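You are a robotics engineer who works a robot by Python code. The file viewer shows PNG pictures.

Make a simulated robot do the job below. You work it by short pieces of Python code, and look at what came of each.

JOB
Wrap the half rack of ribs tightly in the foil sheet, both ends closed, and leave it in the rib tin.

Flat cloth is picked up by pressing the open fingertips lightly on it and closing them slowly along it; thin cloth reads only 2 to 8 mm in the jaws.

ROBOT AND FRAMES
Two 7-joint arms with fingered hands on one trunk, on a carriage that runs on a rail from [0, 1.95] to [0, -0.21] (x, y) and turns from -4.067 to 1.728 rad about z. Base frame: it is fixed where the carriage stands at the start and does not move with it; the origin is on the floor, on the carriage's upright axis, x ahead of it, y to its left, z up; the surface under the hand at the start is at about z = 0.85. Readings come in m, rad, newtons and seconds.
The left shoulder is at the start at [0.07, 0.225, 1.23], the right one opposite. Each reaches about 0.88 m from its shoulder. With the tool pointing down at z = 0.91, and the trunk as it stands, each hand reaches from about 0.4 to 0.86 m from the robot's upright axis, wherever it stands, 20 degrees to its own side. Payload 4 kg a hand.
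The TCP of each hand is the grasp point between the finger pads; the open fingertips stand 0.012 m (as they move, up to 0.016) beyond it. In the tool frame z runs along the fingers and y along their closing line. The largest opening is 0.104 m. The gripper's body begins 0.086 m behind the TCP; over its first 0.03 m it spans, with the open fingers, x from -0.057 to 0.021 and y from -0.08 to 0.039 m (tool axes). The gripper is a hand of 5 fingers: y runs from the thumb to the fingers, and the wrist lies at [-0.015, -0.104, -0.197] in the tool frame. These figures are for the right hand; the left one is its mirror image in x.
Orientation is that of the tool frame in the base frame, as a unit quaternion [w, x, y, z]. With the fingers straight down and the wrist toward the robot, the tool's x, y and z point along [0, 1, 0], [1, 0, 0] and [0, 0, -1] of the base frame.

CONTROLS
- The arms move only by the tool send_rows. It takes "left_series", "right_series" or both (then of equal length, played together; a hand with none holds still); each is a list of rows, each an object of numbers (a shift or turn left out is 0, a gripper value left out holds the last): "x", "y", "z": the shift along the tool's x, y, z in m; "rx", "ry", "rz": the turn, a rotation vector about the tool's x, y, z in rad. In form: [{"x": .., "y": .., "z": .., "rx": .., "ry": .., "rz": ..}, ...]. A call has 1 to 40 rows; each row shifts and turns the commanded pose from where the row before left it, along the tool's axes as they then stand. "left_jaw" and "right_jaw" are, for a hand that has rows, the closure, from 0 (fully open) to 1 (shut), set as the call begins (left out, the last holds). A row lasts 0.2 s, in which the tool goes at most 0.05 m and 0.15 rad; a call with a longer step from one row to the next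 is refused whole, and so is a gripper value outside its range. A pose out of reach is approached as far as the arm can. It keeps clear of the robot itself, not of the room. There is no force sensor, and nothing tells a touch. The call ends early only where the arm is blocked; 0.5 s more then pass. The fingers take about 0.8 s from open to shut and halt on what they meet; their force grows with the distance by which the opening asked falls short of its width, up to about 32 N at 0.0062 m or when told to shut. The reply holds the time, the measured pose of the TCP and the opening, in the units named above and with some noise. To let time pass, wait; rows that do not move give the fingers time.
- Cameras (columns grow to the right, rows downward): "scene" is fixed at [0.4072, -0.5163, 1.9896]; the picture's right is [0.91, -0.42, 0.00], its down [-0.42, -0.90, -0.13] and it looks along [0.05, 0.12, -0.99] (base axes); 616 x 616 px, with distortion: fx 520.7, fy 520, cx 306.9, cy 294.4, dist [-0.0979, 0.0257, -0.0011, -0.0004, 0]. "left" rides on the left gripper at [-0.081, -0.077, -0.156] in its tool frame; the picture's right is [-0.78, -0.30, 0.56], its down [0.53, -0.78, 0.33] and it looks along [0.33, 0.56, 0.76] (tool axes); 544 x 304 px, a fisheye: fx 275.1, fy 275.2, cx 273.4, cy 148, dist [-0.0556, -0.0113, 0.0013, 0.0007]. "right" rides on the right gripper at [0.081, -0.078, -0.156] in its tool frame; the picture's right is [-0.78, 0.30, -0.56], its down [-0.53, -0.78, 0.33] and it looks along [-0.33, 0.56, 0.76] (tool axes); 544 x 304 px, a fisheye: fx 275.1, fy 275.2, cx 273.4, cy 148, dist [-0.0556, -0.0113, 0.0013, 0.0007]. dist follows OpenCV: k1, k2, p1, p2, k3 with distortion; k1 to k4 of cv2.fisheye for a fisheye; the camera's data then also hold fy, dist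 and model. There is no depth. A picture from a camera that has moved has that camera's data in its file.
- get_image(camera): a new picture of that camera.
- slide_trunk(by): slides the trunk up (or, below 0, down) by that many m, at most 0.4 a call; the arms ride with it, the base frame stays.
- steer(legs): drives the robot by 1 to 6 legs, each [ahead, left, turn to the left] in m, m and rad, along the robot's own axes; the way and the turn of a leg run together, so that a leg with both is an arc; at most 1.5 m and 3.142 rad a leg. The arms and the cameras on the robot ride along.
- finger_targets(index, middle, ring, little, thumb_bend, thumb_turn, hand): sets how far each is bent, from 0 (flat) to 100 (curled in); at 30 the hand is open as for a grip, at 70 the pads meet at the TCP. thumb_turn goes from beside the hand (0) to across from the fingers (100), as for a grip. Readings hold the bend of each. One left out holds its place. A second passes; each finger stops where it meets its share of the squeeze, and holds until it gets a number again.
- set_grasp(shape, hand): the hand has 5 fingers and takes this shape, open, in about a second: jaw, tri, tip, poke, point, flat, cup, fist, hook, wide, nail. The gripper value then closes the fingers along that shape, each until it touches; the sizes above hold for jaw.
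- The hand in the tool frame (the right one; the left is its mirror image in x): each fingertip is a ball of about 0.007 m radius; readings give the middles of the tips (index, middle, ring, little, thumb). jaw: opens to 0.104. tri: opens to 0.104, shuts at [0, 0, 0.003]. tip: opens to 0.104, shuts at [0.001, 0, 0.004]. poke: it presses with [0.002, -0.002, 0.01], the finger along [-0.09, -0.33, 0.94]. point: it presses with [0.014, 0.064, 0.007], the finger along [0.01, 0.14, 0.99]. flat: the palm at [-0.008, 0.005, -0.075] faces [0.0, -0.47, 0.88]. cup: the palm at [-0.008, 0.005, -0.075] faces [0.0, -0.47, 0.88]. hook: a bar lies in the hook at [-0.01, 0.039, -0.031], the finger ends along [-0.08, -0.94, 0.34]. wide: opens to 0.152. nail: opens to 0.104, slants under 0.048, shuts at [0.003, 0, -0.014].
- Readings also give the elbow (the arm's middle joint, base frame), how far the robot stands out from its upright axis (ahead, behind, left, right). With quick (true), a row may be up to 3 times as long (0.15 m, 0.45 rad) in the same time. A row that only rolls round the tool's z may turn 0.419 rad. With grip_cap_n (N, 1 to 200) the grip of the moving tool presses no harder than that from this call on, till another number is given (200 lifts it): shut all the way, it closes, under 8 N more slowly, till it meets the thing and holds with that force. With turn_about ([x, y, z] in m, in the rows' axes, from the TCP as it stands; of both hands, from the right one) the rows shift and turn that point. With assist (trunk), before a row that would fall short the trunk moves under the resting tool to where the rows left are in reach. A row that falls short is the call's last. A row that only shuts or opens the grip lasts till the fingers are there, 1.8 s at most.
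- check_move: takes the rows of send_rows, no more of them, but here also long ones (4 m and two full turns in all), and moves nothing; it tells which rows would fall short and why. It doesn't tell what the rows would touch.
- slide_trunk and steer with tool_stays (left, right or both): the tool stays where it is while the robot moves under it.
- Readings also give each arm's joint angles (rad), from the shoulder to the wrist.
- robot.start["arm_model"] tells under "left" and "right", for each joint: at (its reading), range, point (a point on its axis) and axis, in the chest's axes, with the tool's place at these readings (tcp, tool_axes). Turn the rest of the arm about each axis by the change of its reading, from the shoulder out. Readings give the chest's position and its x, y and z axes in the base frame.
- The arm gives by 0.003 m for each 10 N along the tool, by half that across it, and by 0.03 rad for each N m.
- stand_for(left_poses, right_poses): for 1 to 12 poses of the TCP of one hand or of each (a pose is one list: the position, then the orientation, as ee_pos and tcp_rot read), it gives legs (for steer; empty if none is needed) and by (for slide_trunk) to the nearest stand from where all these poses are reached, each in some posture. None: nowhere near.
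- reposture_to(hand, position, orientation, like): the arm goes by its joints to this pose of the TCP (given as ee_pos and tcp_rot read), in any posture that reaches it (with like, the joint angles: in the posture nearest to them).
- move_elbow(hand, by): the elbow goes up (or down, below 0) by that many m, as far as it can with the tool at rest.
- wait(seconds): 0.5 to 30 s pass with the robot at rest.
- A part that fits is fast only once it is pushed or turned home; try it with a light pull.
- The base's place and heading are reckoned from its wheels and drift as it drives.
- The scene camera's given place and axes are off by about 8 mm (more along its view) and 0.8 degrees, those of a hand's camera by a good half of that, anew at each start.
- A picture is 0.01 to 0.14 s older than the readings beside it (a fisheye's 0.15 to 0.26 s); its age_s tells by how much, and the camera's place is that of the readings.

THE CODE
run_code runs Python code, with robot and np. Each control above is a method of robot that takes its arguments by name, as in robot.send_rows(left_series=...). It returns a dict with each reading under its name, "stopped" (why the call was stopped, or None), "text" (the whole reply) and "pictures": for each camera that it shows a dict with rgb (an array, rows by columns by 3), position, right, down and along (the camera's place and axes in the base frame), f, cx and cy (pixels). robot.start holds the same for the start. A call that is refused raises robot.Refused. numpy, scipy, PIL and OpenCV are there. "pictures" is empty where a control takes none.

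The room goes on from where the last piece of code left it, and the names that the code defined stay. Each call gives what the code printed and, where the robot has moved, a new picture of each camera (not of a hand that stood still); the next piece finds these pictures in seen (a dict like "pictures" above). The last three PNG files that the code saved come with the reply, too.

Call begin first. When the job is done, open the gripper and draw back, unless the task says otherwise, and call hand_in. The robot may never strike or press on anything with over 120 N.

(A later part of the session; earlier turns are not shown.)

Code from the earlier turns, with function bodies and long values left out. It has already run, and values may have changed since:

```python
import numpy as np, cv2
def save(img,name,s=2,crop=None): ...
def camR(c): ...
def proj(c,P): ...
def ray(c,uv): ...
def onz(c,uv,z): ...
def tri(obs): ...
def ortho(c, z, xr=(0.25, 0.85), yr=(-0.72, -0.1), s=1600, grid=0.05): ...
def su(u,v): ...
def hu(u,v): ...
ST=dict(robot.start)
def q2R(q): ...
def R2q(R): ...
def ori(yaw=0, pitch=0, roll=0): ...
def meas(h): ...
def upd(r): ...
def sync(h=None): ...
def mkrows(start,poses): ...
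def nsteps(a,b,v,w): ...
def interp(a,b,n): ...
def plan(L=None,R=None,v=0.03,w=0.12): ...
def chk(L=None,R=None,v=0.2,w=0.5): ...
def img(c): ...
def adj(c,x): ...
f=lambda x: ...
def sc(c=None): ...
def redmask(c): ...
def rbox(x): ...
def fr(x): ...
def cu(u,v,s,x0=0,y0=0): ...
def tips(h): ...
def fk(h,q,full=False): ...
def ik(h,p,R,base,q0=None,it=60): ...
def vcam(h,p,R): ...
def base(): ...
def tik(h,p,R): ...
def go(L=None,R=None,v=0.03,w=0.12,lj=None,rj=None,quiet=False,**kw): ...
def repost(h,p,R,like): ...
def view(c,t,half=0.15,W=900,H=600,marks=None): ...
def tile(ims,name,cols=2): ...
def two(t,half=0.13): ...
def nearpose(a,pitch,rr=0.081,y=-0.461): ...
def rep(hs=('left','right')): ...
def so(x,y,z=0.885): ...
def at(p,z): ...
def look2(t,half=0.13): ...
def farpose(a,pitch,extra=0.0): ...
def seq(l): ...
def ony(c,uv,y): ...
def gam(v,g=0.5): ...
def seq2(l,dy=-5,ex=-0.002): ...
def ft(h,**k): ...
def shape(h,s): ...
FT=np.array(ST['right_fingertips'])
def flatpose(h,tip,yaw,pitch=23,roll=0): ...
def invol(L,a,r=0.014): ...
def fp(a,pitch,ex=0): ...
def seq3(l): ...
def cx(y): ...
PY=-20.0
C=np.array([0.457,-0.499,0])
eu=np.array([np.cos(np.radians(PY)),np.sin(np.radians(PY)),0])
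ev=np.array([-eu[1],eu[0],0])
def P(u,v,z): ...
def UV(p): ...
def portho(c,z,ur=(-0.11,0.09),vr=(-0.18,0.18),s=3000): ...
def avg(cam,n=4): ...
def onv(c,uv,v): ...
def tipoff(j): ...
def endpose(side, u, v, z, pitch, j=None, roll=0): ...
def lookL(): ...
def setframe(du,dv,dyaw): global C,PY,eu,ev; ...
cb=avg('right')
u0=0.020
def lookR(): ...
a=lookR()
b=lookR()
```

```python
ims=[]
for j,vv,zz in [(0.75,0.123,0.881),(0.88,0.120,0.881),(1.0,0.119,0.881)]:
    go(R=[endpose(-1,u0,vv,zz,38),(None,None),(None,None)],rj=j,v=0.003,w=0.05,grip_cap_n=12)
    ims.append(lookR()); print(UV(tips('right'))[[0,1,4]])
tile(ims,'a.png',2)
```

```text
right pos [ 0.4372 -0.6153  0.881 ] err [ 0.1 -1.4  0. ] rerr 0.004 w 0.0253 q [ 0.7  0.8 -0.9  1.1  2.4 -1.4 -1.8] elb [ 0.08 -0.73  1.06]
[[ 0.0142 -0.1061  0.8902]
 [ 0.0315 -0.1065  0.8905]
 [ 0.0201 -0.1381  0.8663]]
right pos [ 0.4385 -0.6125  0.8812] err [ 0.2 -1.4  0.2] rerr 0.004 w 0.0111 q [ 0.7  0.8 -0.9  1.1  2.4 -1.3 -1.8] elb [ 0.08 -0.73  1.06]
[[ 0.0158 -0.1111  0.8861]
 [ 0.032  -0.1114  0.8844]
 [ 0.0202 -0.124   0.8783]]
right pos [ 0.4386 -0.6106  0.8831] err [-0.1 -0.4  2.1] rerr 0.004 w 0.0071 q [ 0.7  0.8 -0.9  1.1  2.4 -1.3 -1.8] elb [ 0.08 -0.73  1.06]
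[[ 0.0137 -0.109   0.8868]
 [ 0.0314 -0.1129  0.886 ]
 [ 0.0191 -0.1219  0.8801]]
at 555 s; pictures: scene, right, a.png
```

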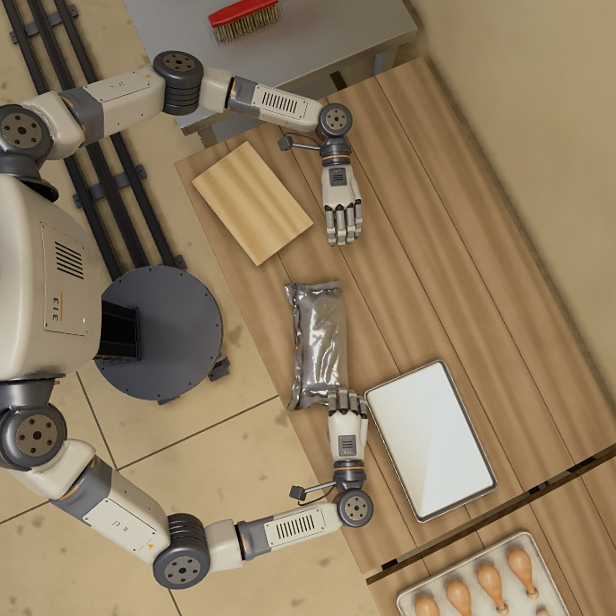

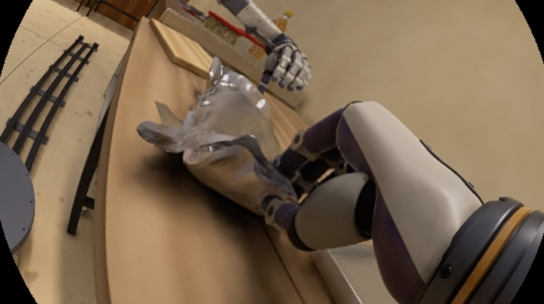

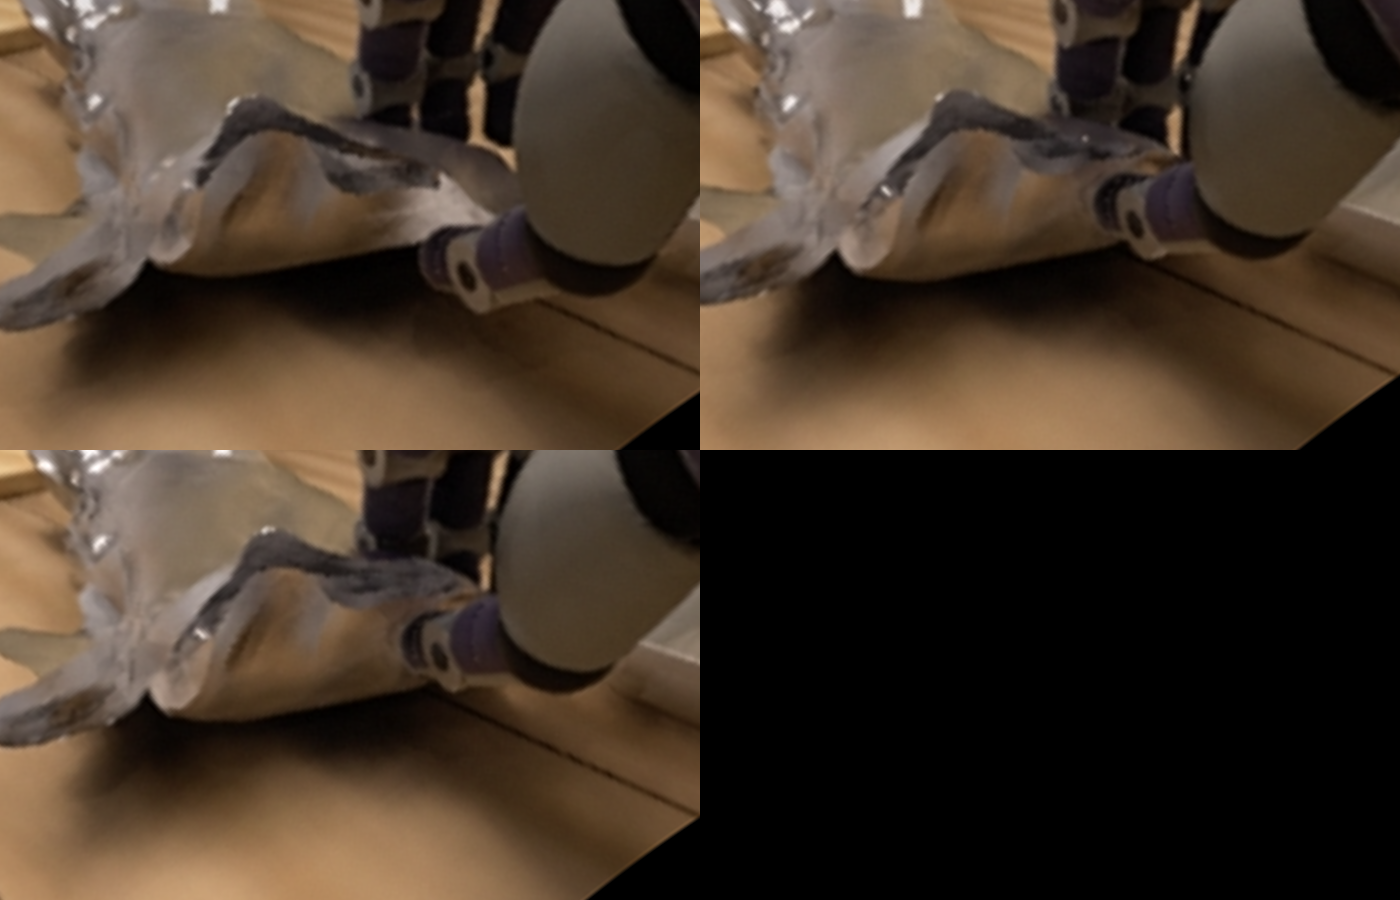

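```python
ims=[]
for pit,vv,zz in [(20,0.118,0.884),(0,0.115,0.888),(-15,0.112,0.893)]:
    go(R=endpose(-1,u0,vv,zz,pit),v=0.003,w=0.06)
    ims.append(lookR()); print(UV(tips('right'))[[0,1,4]])
go(R=[(None,None)]*3,rj=0.86)
go(R=endpose(-1,u0,0.112,0.935,-8),v=0.006,w=0.06)
go(R=[endpose(-1,u0,0.16,0.945,15),endpose(-1,0.03,0.20,0.89,42,0.8)],v=0.02,w=0.1)
cb=avg('right')
tile(ims,'b.png',2)
tile([view(cb,P(-0.01,-0.12,0.875),0.085,1000,550),portho(avg('scene'),0.88,s=2700)],'a.png',1)
```

```text
right pos [ 0.4387 -0.6105  0.8862] err [-0.3 -1.2  2.2] rerr 0.006 w 0.0071 q [ 0.8  0.9 -1.   1.3  2.2 -1.2 -1.5] elb [ 0.07 -0.74  1.09]
[[ 0.0138 -0.1082  0.8865]
 [ 0.0315 -0.1122  0.887 ]
 [ 0.0192 -0.1226  0.8841]]
right pos [ 0.4409 -0.6078  0.8902] err [ 0.7 -1.3  2.2] rerr 0.005 w 0.0071 q [ 1.   0.9 -1.2  1.4  1.8 -1.2 -1.1] elb [ 0.1  -0.74  1.12]
[[ 0.0148 -0.1054  0.8868]
 [ 0.0325 -0.109   0.8885]
 [ 0.0197 -0.1184  0.8903]]
right pos [ 0.442  -0.6056  0.8936] err [ 0.7 -1.9  0.6] rerr 0.006 w 0.004 q [ 1.1  0.8 -1.3  1.5  1.6 -1.3 -0.9] elb [ 0.13 -0.74  1.13]
[[ 0.0158 -0.1053  0.8869]
 [ 0.032  -0.1088  0.8892]
 [ 0.0208 -0.1178  0.8932]]
right pos [ 0.4422 -0.6061  0.8954] err [ 0.9 -2.4  2.4] rerr 0.007 w 0.0136 q [ 1.1  0.8 -1.3  1.5  1.6 -1.3 -0.9] elb [ 0.13 -0.74  1.13]
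right pos [ 0.4407 -0.6058  0.9363] err [-0.6 -2.1  1.3] rerr 0.007 w 0.0134 q [ 1.2  0.9 -1.2  1.5  1.7 -1.3 -1. ] elb [ 0.12 -0.75  1.14]
right pos [ 0.422  -0.6827  0.9049] err [ 0.9 -3.9  1. ] rerr 0.003 w 0.0134 q [ 0.8  0.8 -0.9  0.8  2.5 -1.6 -1.8] elb [ 0.09 -0.73  1.07]
at 566 s; pictures: scene, right, b.png, a.png
```

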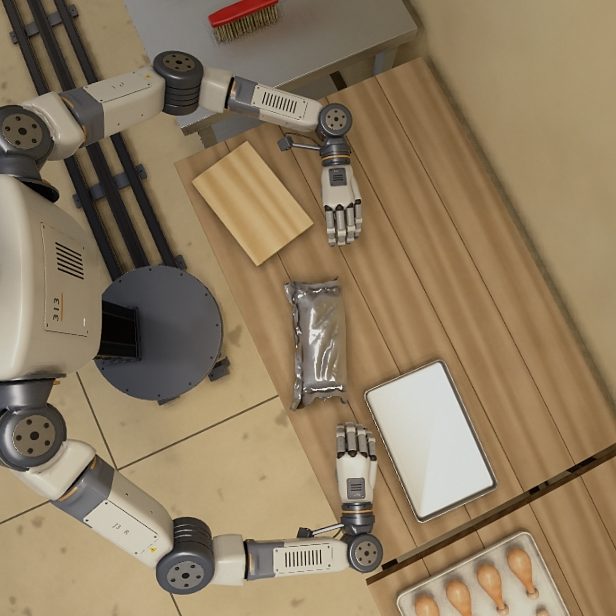

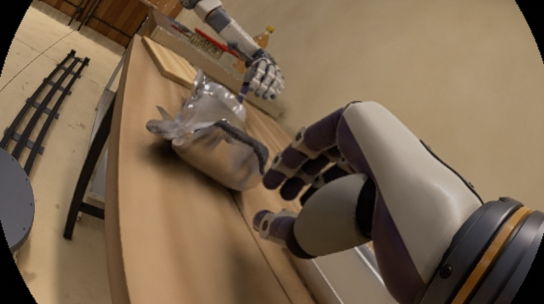

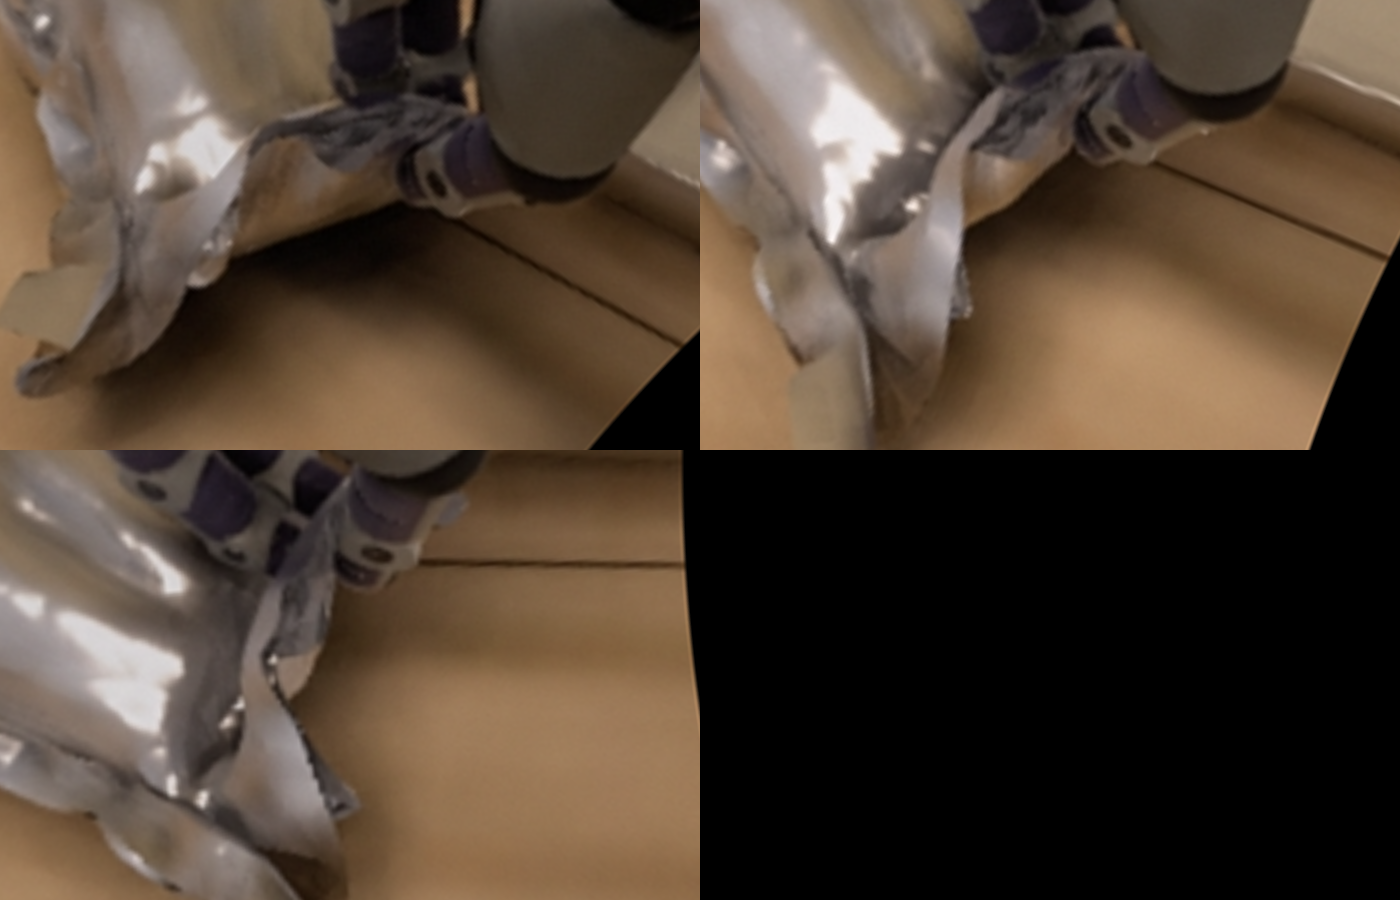

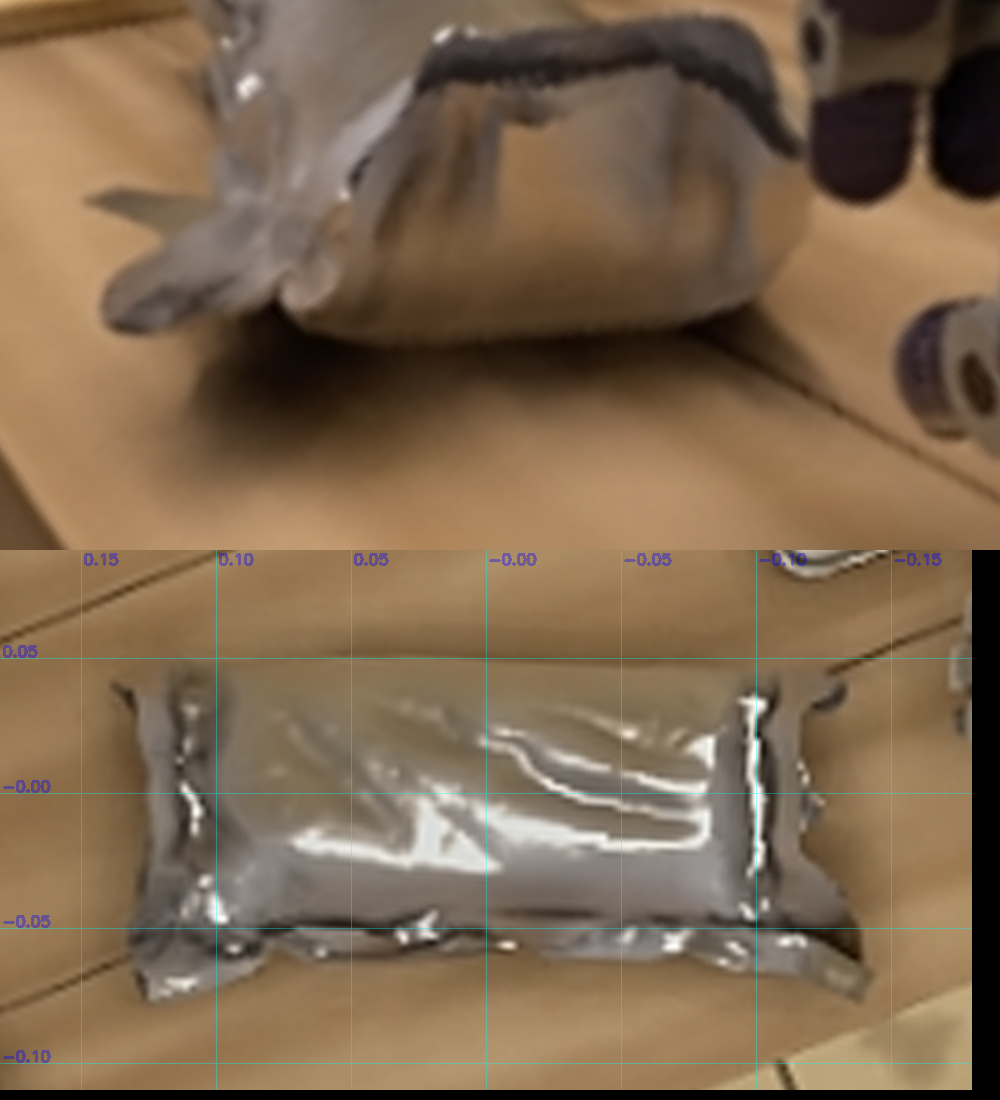

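```python
setframe(0.0,0.004,0)
go(L=endpose(1,-0.01,0.20,0.96,15),R=endpose(-1,-0.01,0.20,0.96,15),v=0.025,w=0.1)
print(FT)
for h in ('left','right'):
    ft(h,index=30,middle=30,ring=30,little=24,thumb_bend=0,thumb_turn=0)
print(UV(tips('left'))); print(UV(tips('right')))
tile([view(img('left'),P(0,-0.15,0.98),0.16,700,600),view(img('right'),P(0,0.15,0.98),0.16,700,600)],'a.png',2)
```

```text
[ 0.4672 -0.4889  0.    ] -22.5
left pos [ 0.5347 -0.2996  0.9585] err [ 0.2  0.7 -1.5] rerr 0.003 w 0.0509 q [ 1.1  0.7 -1.3  1.5  2.  -1.1 -1.1] elb [0.44 0.11 1.13]
right pos [ 0.3842 -0.6723  0.9623] err [ 2.7 -2.5  2.3] rerr 0.004 w 0.0134 q [ 0.9  1.1 -1.   1.4  2.2 -1.3 -1.4] elb [ 0.02 -0.77  1.14]
[[ 0.0104  0.0933 -0.0196]
 [-0.0113  0.1029 -0.0164]
 [-0.0322  0.094  -0.0198]
 [-0.0535  0.0715 -0.0312]
 [ 0.0493  0.0513 -0.045 ]]
left [43.0, 30.0, 34.0, 30.0, 13.0, 86.0] [[-0.0057, 0.0414, 0.0048], [0.0117, 0.0583, 0.0046], [0.0272, 0.0547, 0.0001], [0.0446, 0.0585, -0.0198], [-0.0197, -0.0744, -0.0057]]
right [41.0, 43.0, 41.0, 45.0, 22.0, 87.0] [[0.0052, 0.0431, 0.0059], [-0.011, 0.04, 0.0076], [-0.0271, 0.0439, 0.0027], [-0.0415, 0.0432, -0.0135], [0.0186, -0.0713, -0.0043]]
[[-0.0154  0.1571  0.9656]
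 [ 0.0013  0.1431  0.9689]
 [ 0.0177  0.1442  0.9739]
 [ 0.0351  0.147   0.9938]
 [-0.0528  0.2783  0.9511]]
[[-0.0118 -0.1582  0.9679]
 [ 0.0044 -0.1608  0.9655]
 [ 0.0205 -0.1583  0.9712]
 [ 0.0349 -0.1632  0.9866]
 [-0.0254 -0.2713  0.948 ]]
at 571 s; pictures: scene, right, left, a.png
```

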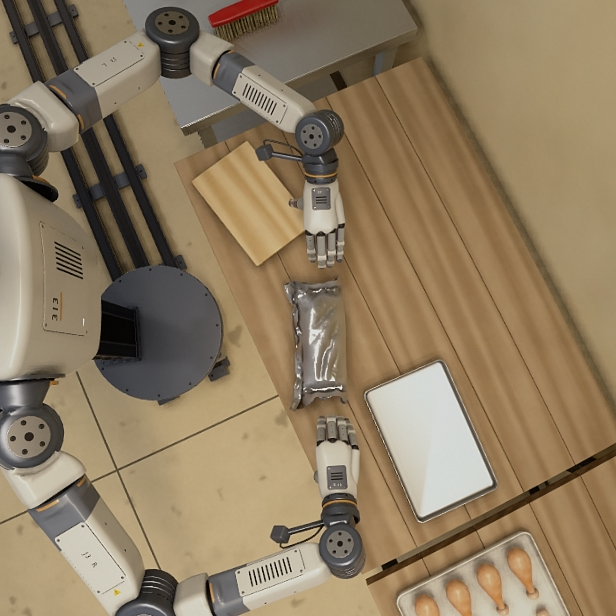

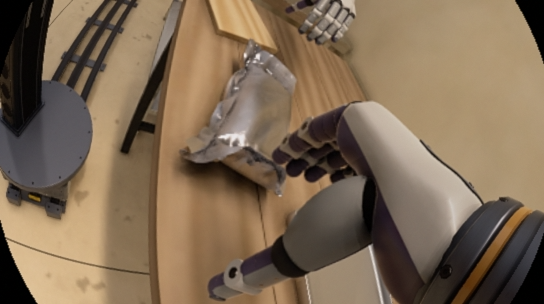

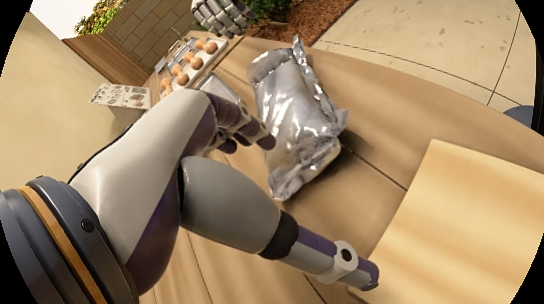

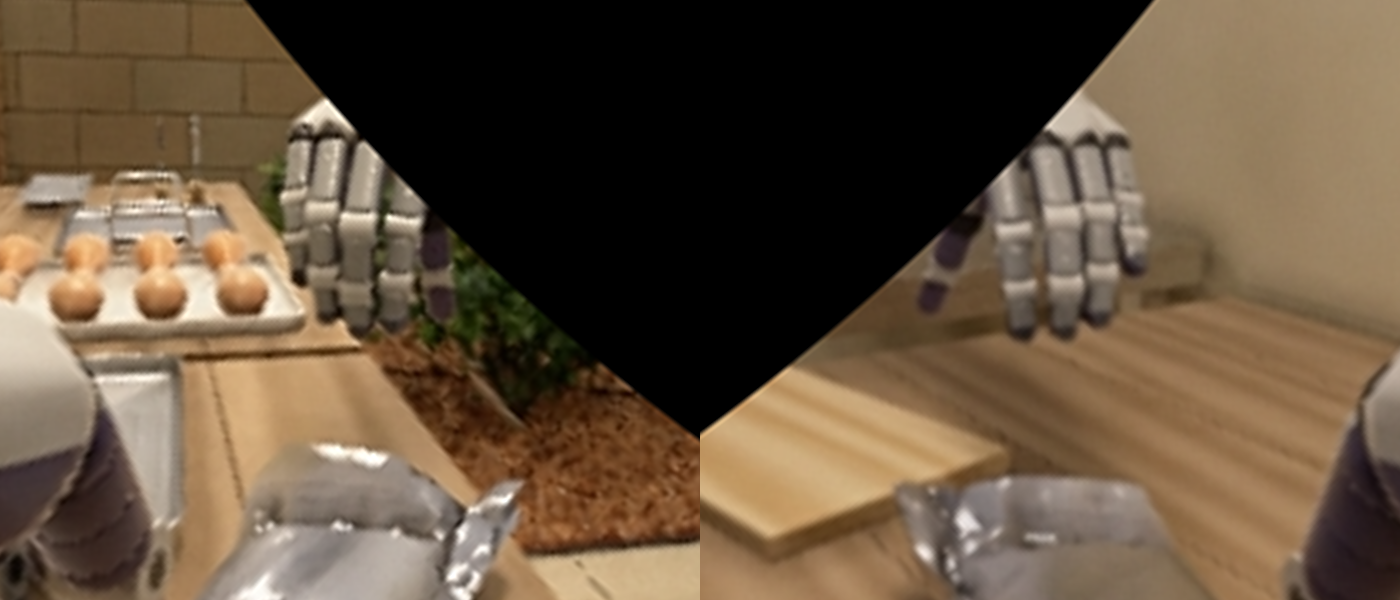

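```python
r=upd(robot.wait(seconds=3))
for h in ('left','right'): print(ST[h+'_bend'],ST[h+'_fingertips'])
print(UV(tips('left'))); print(UV(tips('right')))
```

```text
[31.0, 30.0, 30.0, 25.0, 2.0, 35.0] [[-0.0063, 0.0576, 0.0035], [0.0117, 0.0583, 0.0046], [0.0281, 0.0585, -0.0005], [0.0455, 0.061, -0.0205], [-0.0862, -0.0669, -0.0444]]
[30.0, 30.0, 30.0, 24.0, 5.0, 61.0] [[0.006, 0.0589, 0.003], [-0.0109, 0.0592, 0.0038], [-0.0268, 0.059, 0.0006], [-0.046, 0.0621, -0.0217], [0.0572, -0.0753, -0.0197]]
[[-0.0167  0.144   0.9699]
 [ 0.0013  0.1431  0.9689]
 [ 0.0177  0.1442  0.9739]
 [ 0.0351  0.147   0.9938]
 [-0.0966  0.2767  0.9841]]
[[-0.0126 -0.1437  0.9749]
 [ 0.0043 -0.1433  0.9741]
 [ 0.0202 -0.1443  0.9772]
 [ 0.0394 -0.1471  0.9995]
 [-0.064  -0.2792  0.9619]]
at 574 s; pictures: scene, right, left
```

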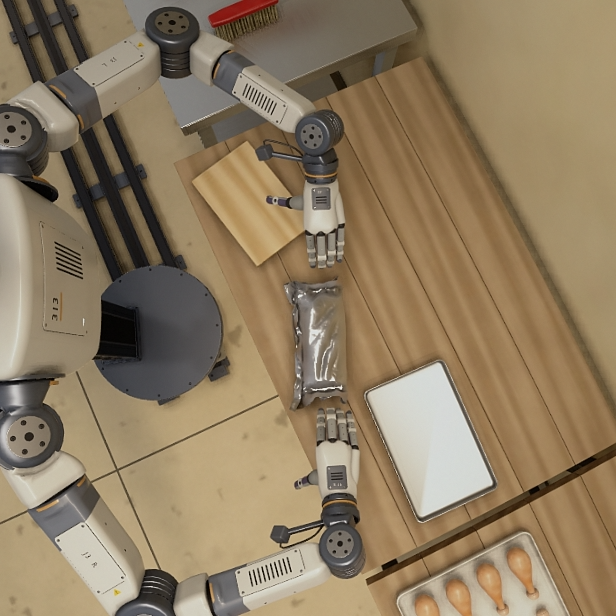

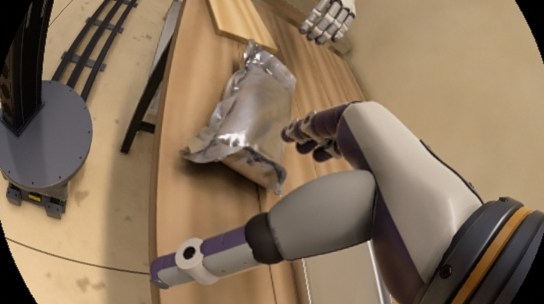

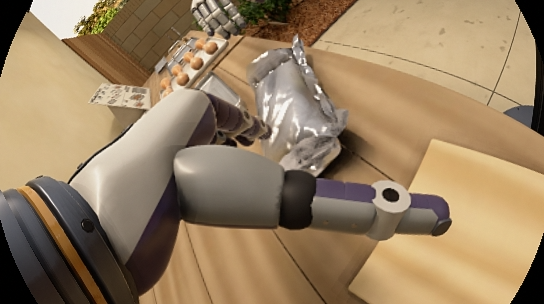

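```python
for h in ('left','right'): shape(h,'flat')
r=upd(robot.wait(seconds=1.5))
for h in ('left','right'): print(ST[h+'_bend'],ST[h+'_fingertips'])
for h in ('left','right'): ft(h,index=26,middle=28,ring=26,little=20)
r=upd(robot.wait(seconds=2))
for h in ('left','right'): print(ST[h+'_bend'],ST[h+'_fingertips'])
print(UV(tips('left'))); print(UV(tips('right')))
```

```text
left flat [3.0, 4.0, 5.0, 6.0, 34.0, 12.0] [[-0.0112, 0.0923, -0.0195], [0.0102, 0.1015, -0.0154], [0.0316, 0.0915, -0.0174], [0.0535, 0.0709, -0.0309], [-0.047, 0.0527, -0.0448]]
right flat [2.0, 3.0, 5.0, 6.0, 33.0, 10.0] [[0.0109, 0.0947, -0.0236], [-0.0105, 0.1029, -0.0145], [-0.0317, 0.0921, -0.0178], [-0.054, 0.0714, -0.0319], [0.0475, 0.0528, -0.0461]]
[0.0, 0.0, 1.0, 4.0, 70.0, 0.0] [[-0.0119, 0.0964, -0.0232], [0.0104, 0.1063, -0.0195], [0.0318, 0.0969, -0.0244], [0.0536, 0.072, -0.0321], [-0.0406, 0.0558, -0.0472]]
[1.0, 0.0, 0.0, 4.0, 70.0, 0.0] [[0.0106, 0.096, -0.0252], [-0.0098, 0.1062, -0.0198], [-0.0331, 0.0967, -0.0237], [-0.0541, 0.0738, -0.0318], [0.0412, 0.0556, -0.0468]]
left [15.0, 17.0, 20.0, 20.0, 73.0, 6.0] [[-0.0083, 0.0795, -0.0083], [0.0104, 0.0805, -0.0016], [0.0288, 0.0736, -0.0067], [0.0503, 0.064, -0.0239], [-0.0407, 0.0563, -0.0475]]
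right [11.0, 18.0, 21.0, 11.0, 73.0, 6.0] [[0.0081, 0.0847, -0.0134], [-0.0108, 0.08, -0.0005], [-0.0282, 0.0727, -0.0044], [-0.0516, 0.0686, -0.0289], [0.0412, 0.0556, -0.0468]]
[26.0, 28.0, 26.0, 24.0, 34.0, 18.0] [[-0.0064, 0.0634, 0.0012], [0.0105, 0.0632, 0.0024], [0.0284, 0.0664, -0.0021], [0.0488, 0.0599, -0.0211], [-0.0406, 0.0562, -0.0472]]
[24.0, 28.0, 26.0, 20.0, 34.0, 18.0] [[0.0066, 0.0672, -0.0009], [-0.0111, 0.0626, 0.0042], [-0.0284, 0.0663, -0.0002], [-0.0488, 0.0644, -0.0241], [0.0412, 0.0556, -0.0468]]
[[-0.0168  0.139   0.9736]
 [ 0.0001  0.1389  0.9723]
 [ 0.018   0.137   0.9775]
 [ 0.0384  0.1482  0.9941]
 [-0.0509  0.1585  1.0186]]
[[-0.0132 -0.1367  0.9807]
 [ 0.0045 -0.1398  0.9745]
 [ 0.0218 -0.1374  0.9797]
 [ 0.0422 -0.1455  1.0023]
 [-0.0478 -0.1597  1.022 ]]
at 582 s; pictures: scene, right, left
```

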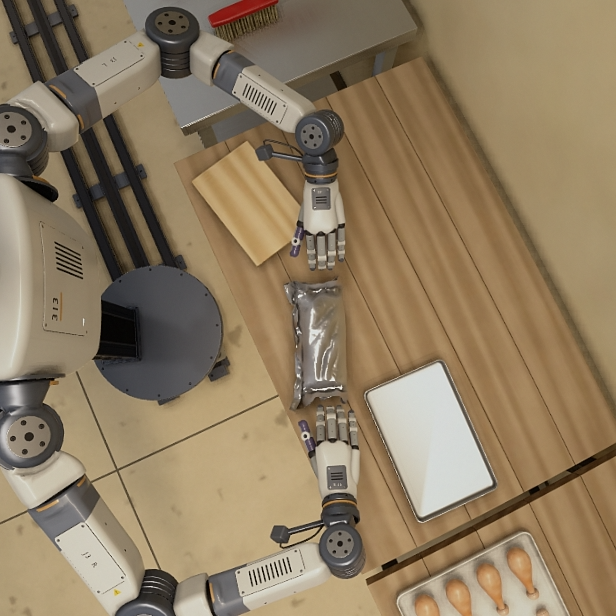

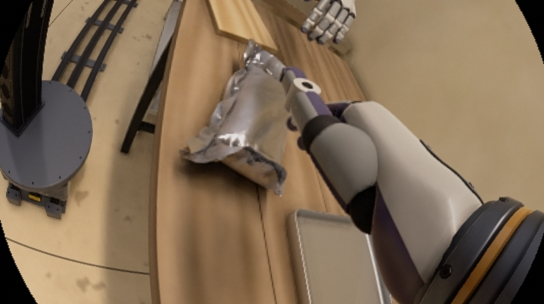

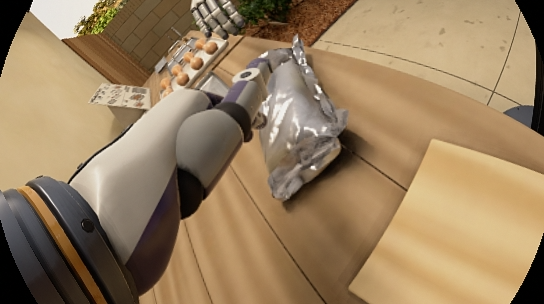

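```python
def presspose(side,u,v,z,pitch,dyaw=0):
    R=ori(PY-90*side+dyaw*side,pitch); t=np.array([0.011*side,0.0635,0.003])
    return (P(u,side*v,z)-R@t,R)
def both(u,v,z,pitch,dyaw=0,**k): return go(L=presspose(1,u,v,z,pitch,dyaw),R=presspose(-1,u,v,z,pitch,dyaw),**k)
for s,h in((1,'left'),(-1,'right')): tik(h,*presspose(s,0,0.11,0.863,-8))
both(-0.003,0.16,0.93,-5,quiet=True)
both(-0.003,0.155,0.863,-5,v=0.012) if False else None
go(L=presspose(1,-0.003,0.155,0.864,-5),R=presspose(-1,-0.003,0.155,0.864,-5),v=0.012)
print(UV(tips('left'))); print(UV(tips('right')))
def lookB(): return [view(img('left'),P(-0.01,0.115,0.88),0.085,700,450),view(img('right'),P(-0.01,-0.115,0.88),0.085,700,450)]
tile(lookB(),'a.png',2)
```

```text
left ik err 0.0000 [ 1.25  0.53 -1.54  1.48  1.66 -1.04 -0.79] elbow [0.4614 0.0374 1.1383] wrist [ 0.5659 -0.2613  1.0844] cam [ 0.4701 -0.2439  1.0396]
right ik err 0.0000 [ 0.97  1.01 -1.18  1.57  1.72 -1.19 -1.1 ] elbow [ 0.061  -0.7605  1.1295] wrist [ 0.376  -0.7196  1.0844] cam [ 0.2937 -0.664   1.0412]
left pos [ 0.5381 -0.2821  0.8707] err [ 0.4  0.  -1.8] rerr 0.003 w 0.0437 q [ 1.2  0.7 -1.5  1.5  1.7 -1.  -0.9] elb [0.45 0.08 1.14]
right pos [ 0.3722 -0.6859  0.8713] err [ 1.3 -1.  -1.2] rerr 0.004 w 0.0435 q [ 0.9  1.1 -1.1  1.5  1.8 -1.2 -1.3] elb [ 0.04 -0.77  1.13]
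[[-0.02    0.1551  0.8638]
 [-0.0031  0.1555  0.8626]
 [ 0.0148  0.1519  0.8668]
 [ 0.0364  0.1535  0.8895]
 [-0.0542  0.1579  0.9126]]
[[-0.0199 -0.1536  0.8651]
 [-0.0013 -0.1563  0.8619]
 [ 0.016  -0.1523  0.866 ]
 [ 0.0364 -0.1522  0.89  ]
 [-0.0536 -0.1591  0.9133]]
at 585 s; pictures: scene, right, left, a.png
```

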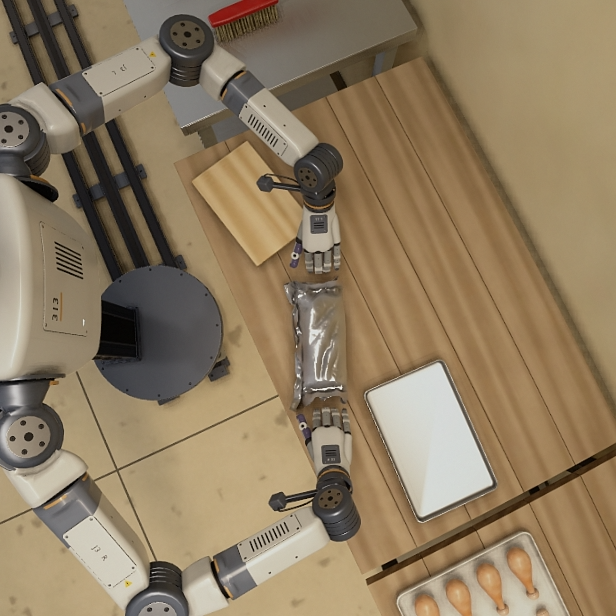

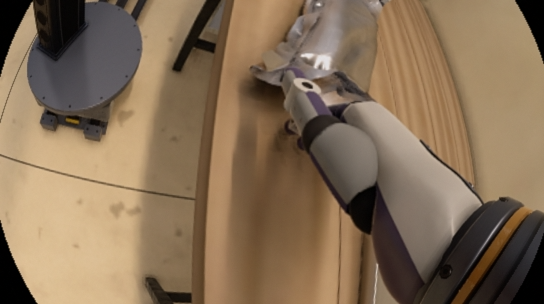

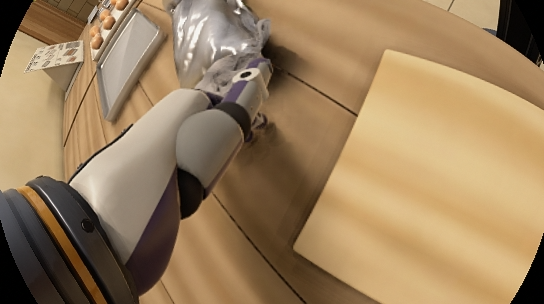

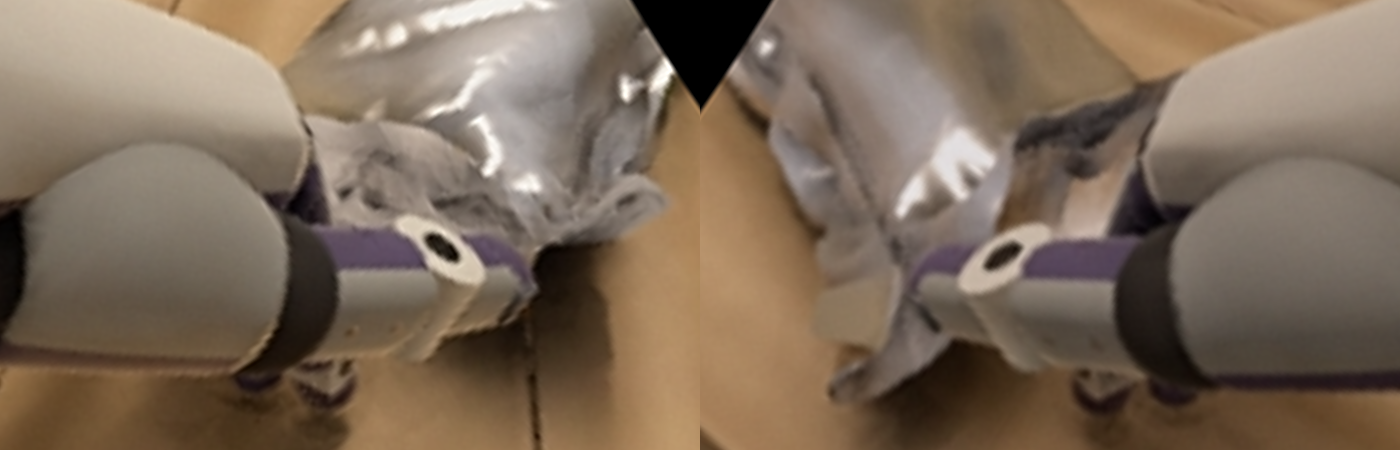

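```python
def both(u,v,z,pitch,dyaw=0,sp=0.004,**k): return go(L=presspose(1,u,v,z,pitch,dyaw),R=presspose(-1,u,v,z,pitch,dyaw),v=sp,w=0.06,**k)
def st():
    a=UV(tips('left'));b=UV(tips('right')); print('L',a[:3,1],a[1,2],'R',b[:3,1],b[1,2],'span %.4f'%(a[1,1]-b[1,1]),ST['left_bend'][:3],ST['right_bend'][:3])
for vv in (0.135,0.125,0.118,0.113):
    both(-0.003,vv,0.864,-5,quiet=True); print(vv,end=' '); st()
tile(lookB()+[portho(sc(),0.88,s=1900)],'a.png',2)
```

```text
0.135 L [0.1343 0.1347 0.1311] 0.8627448829212052 R [-0.1329 -0.1357 -0.1317] 0.8641931361668517 span 0.2704 [26.0, 28.0, 26.0] [26.0, 28.0, 26.0]
0.125 L [0.1263 0.1266 0.123 ] 0.8639448829212052 R [-0.125  -0.1279 -0.1238] 0.8627950795603666 span 0.2545 [26.0, 28.0, 26.0] [26.0, 28.0, 26.0]
0.118 L [0.1187 0.1207 0.1155] 0.8632187456105774 R [-0.1173 -0.1202 -0.1161] 0.8638579754901666 span 0.2409 [26.0, 28.0, 26.0] [26.0, 28.0, 26.0]
0.113 L [0.1134 0.1155 0.1103] 0.8634187456105774 R [-0.1127 -0.1156 -0.1115] 0.8634579754901667 span 0.2311 [26.0, 28.0, 26.0] [26.0, 28.0, 26.0]
at 589 s; pictures: scene, right, left, a.png
```

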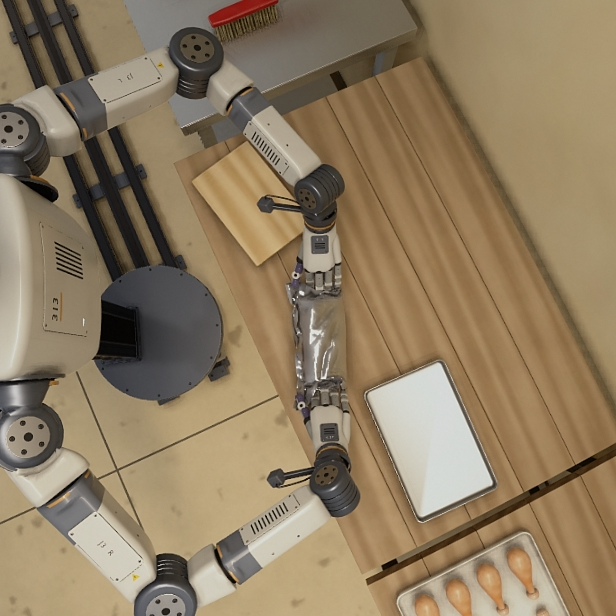

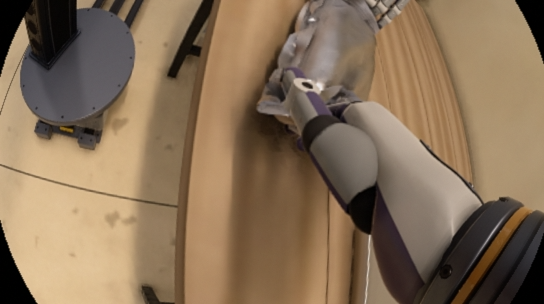

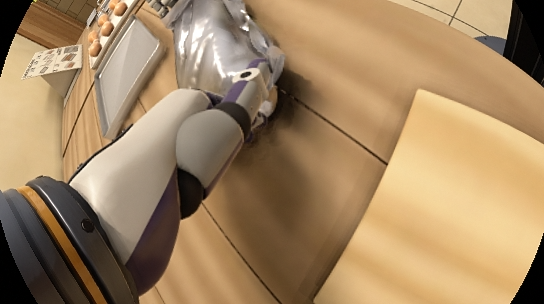

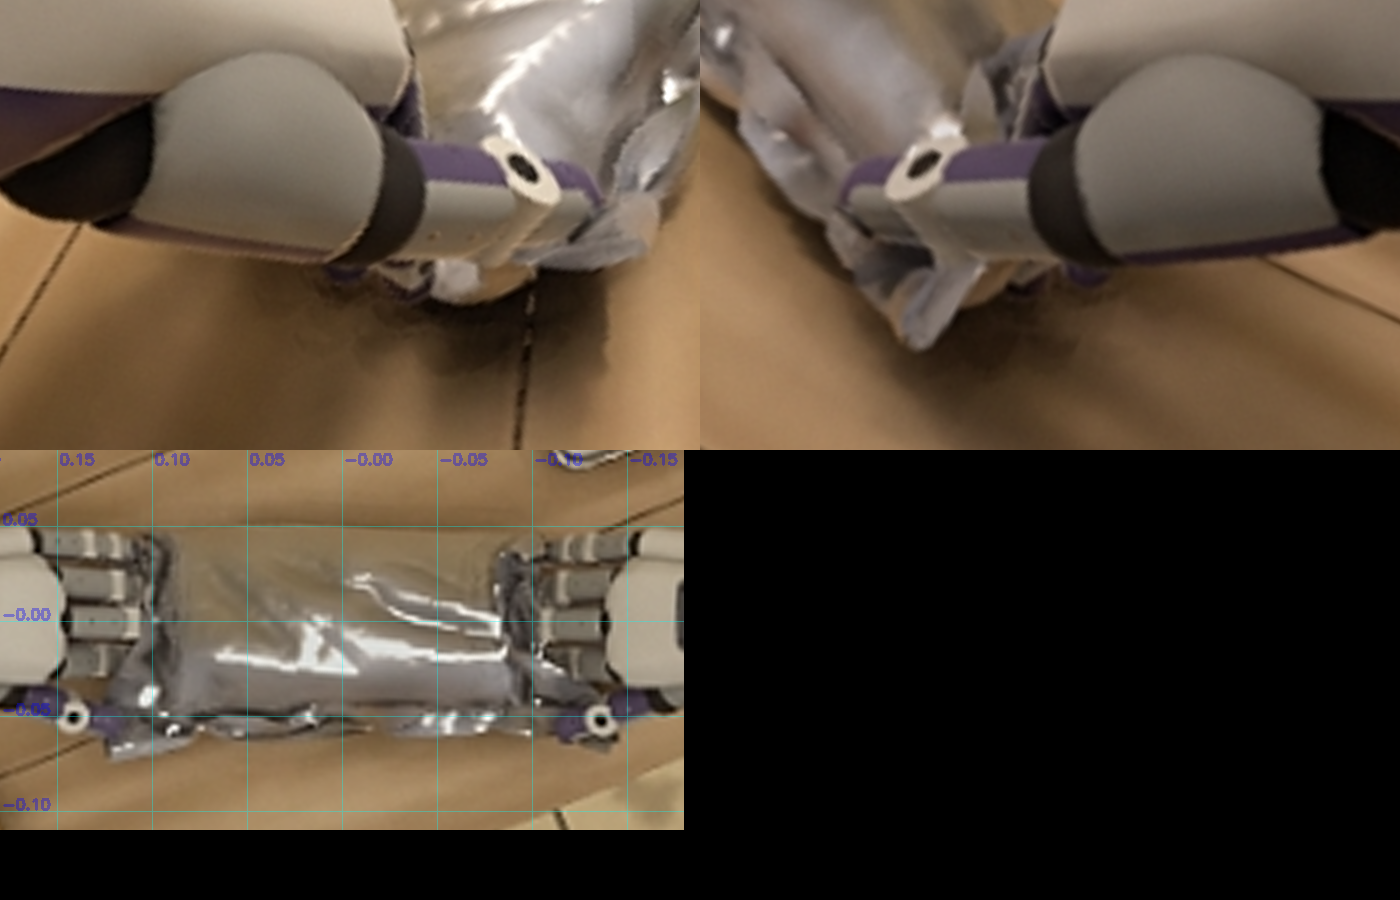

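```python
for vv in (0.110,0.107,0.104):
    both(-0.003,vv,0.864,-5,quiet=True,sp=0.002); print(vv,end=' '); st()
    a=UV(tips('left'));b=UV(tips('right'))
    if a[1,1]-b[1,1]-2*vv>0.0095: break
tile(lookB()+[portho(sc(),0.88,s=1900)],'a.png',2)
```

```text
0.11 L [0.111  0.112  0.1068] 0.8631150693123566 R [-0.1095 -0.1124 -0.1083] 0.8641579754901666 span 0.2244 [26.0, 28.0, 26.0] [26.0, 28.0, 26.0]
0.107 L [0.1076 0.108  0.1035] 0.8620713773607748 R [-0.106  -0.1106 -0.1048] 0.8629030196958415 span 0.2186 [27.0, 29.0, 26.0] [26.0, 29.0, 26.0]
0.104 L [0.1064 0.1099 0.1032] 0.8627482365912199 R [-0.1042 -0.1088 -0.1041] 0.8647188077487638 span 0.2187 [27.0, 30.0, 26.0] [26.0, 29.0, 26.0]
at 592 s; pictures: scene, right, left, a.png
```

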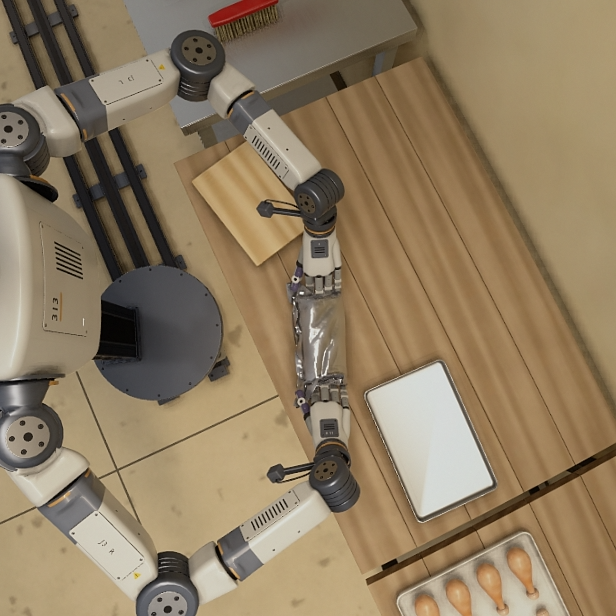

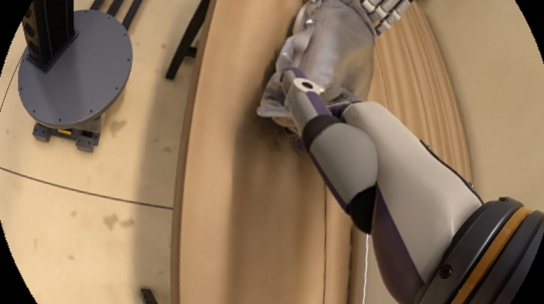

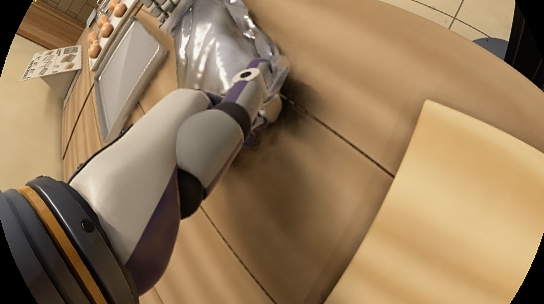

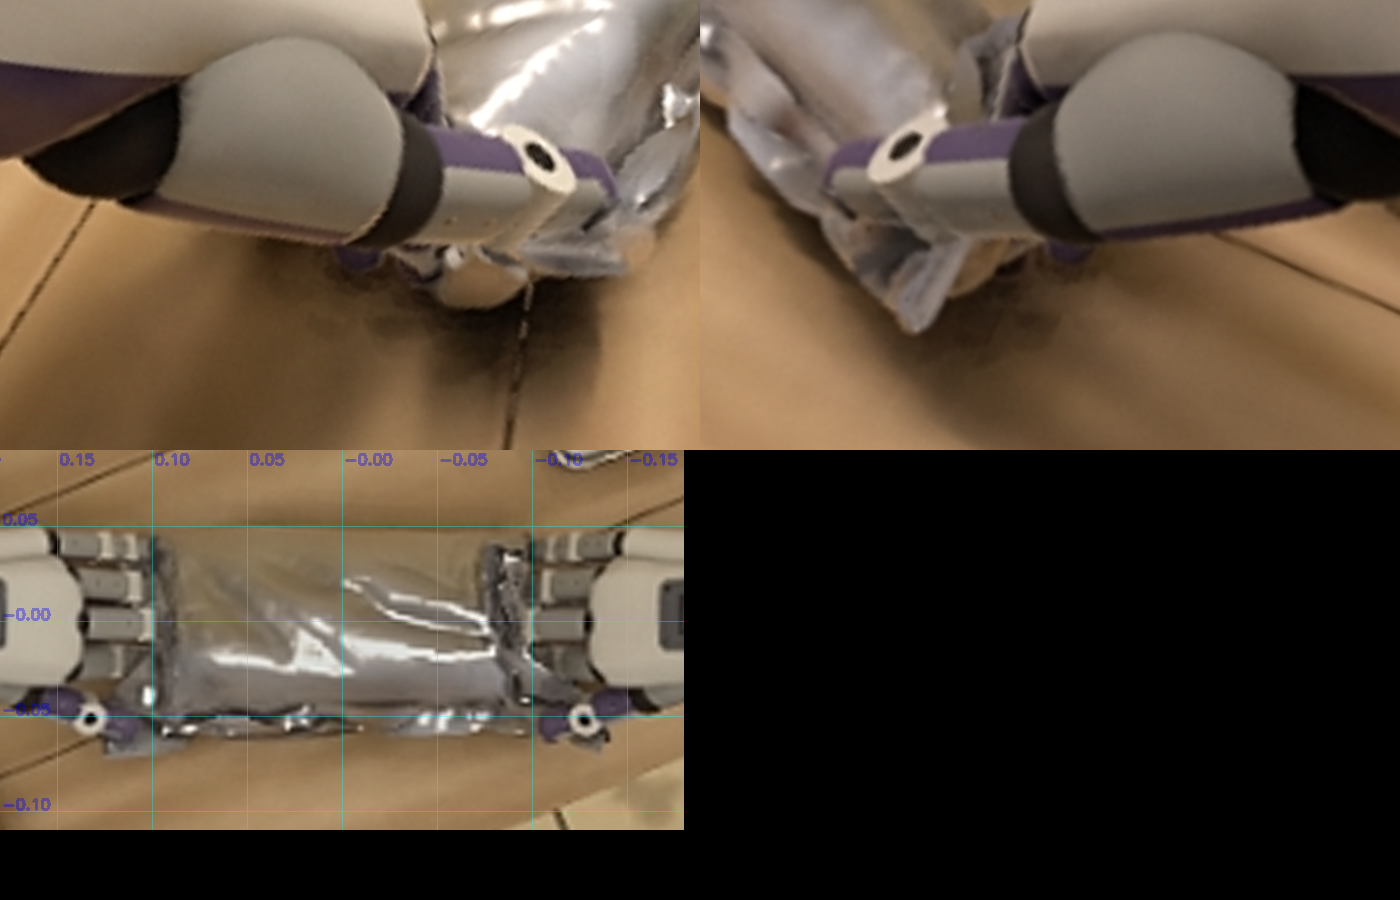

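```python
ims=[]
for vv,zz,pit in [(0.111,0.866,-5),(0.111,0.882,-10),(0.108,0.897,-10),(0.100,0.906,-8),(0.088,0.909,-5)]:
    both(-0.003,vv,zz,pit,quiet=True,sp=0.004); print(vv,zz,end=' '); st()
    ims.append(portho(sc(),0.89,s=1900))
tile(ims[1:],'a.png',2)
```

```text
0.111 0.866 L [0.1123 0.1128 0.1091] 0.865218073301782 R [-0.1092 -0.1108 -0.1089] 0.8668972994590919 span 0.2236 [26.0, 28.0, 26.0] [26.0, 28.0, 26.0]
0.111 0.882 L [0.1108 0.1115 0.1073] 0.8827164439667896 R [-0.1104 -0.1122 -0.11  ] 0.882855838290868 span 0.2237 [26.0, 28.0, 26.0] [26.0, 28.0, 26.0]
0.108 0.897 L [0.1087 0.1093 0.1052] 0.8970164439667896 R [-0.1054 -0.1072 -0.105 ] 0.898855838290868 span 0.2165 [26.0, 28.0, 26.0] [26.0, 28.0, 26.0]
0.1 0.906 L [0.1008 0.1015 0.0975] 0.9039958629472576 R [-0.0999 -0.1016 -0.0996] 0.9081797874777997 span 0.2031 [26.0, 28.0, 26.0] [26.0, 28.0, 26.0]
0.088 0.909 L [0.0888 0.0893 0.0855] 0.9090734290448813 R [-0.0873 -0.0889 -0.0871] 0.9093425429058496 span 0.1782 [26.0, 28.0, 26.0] [26.0, 28.0, 26.0]
at 601 s; pictures: scene, right, left, a.png
```

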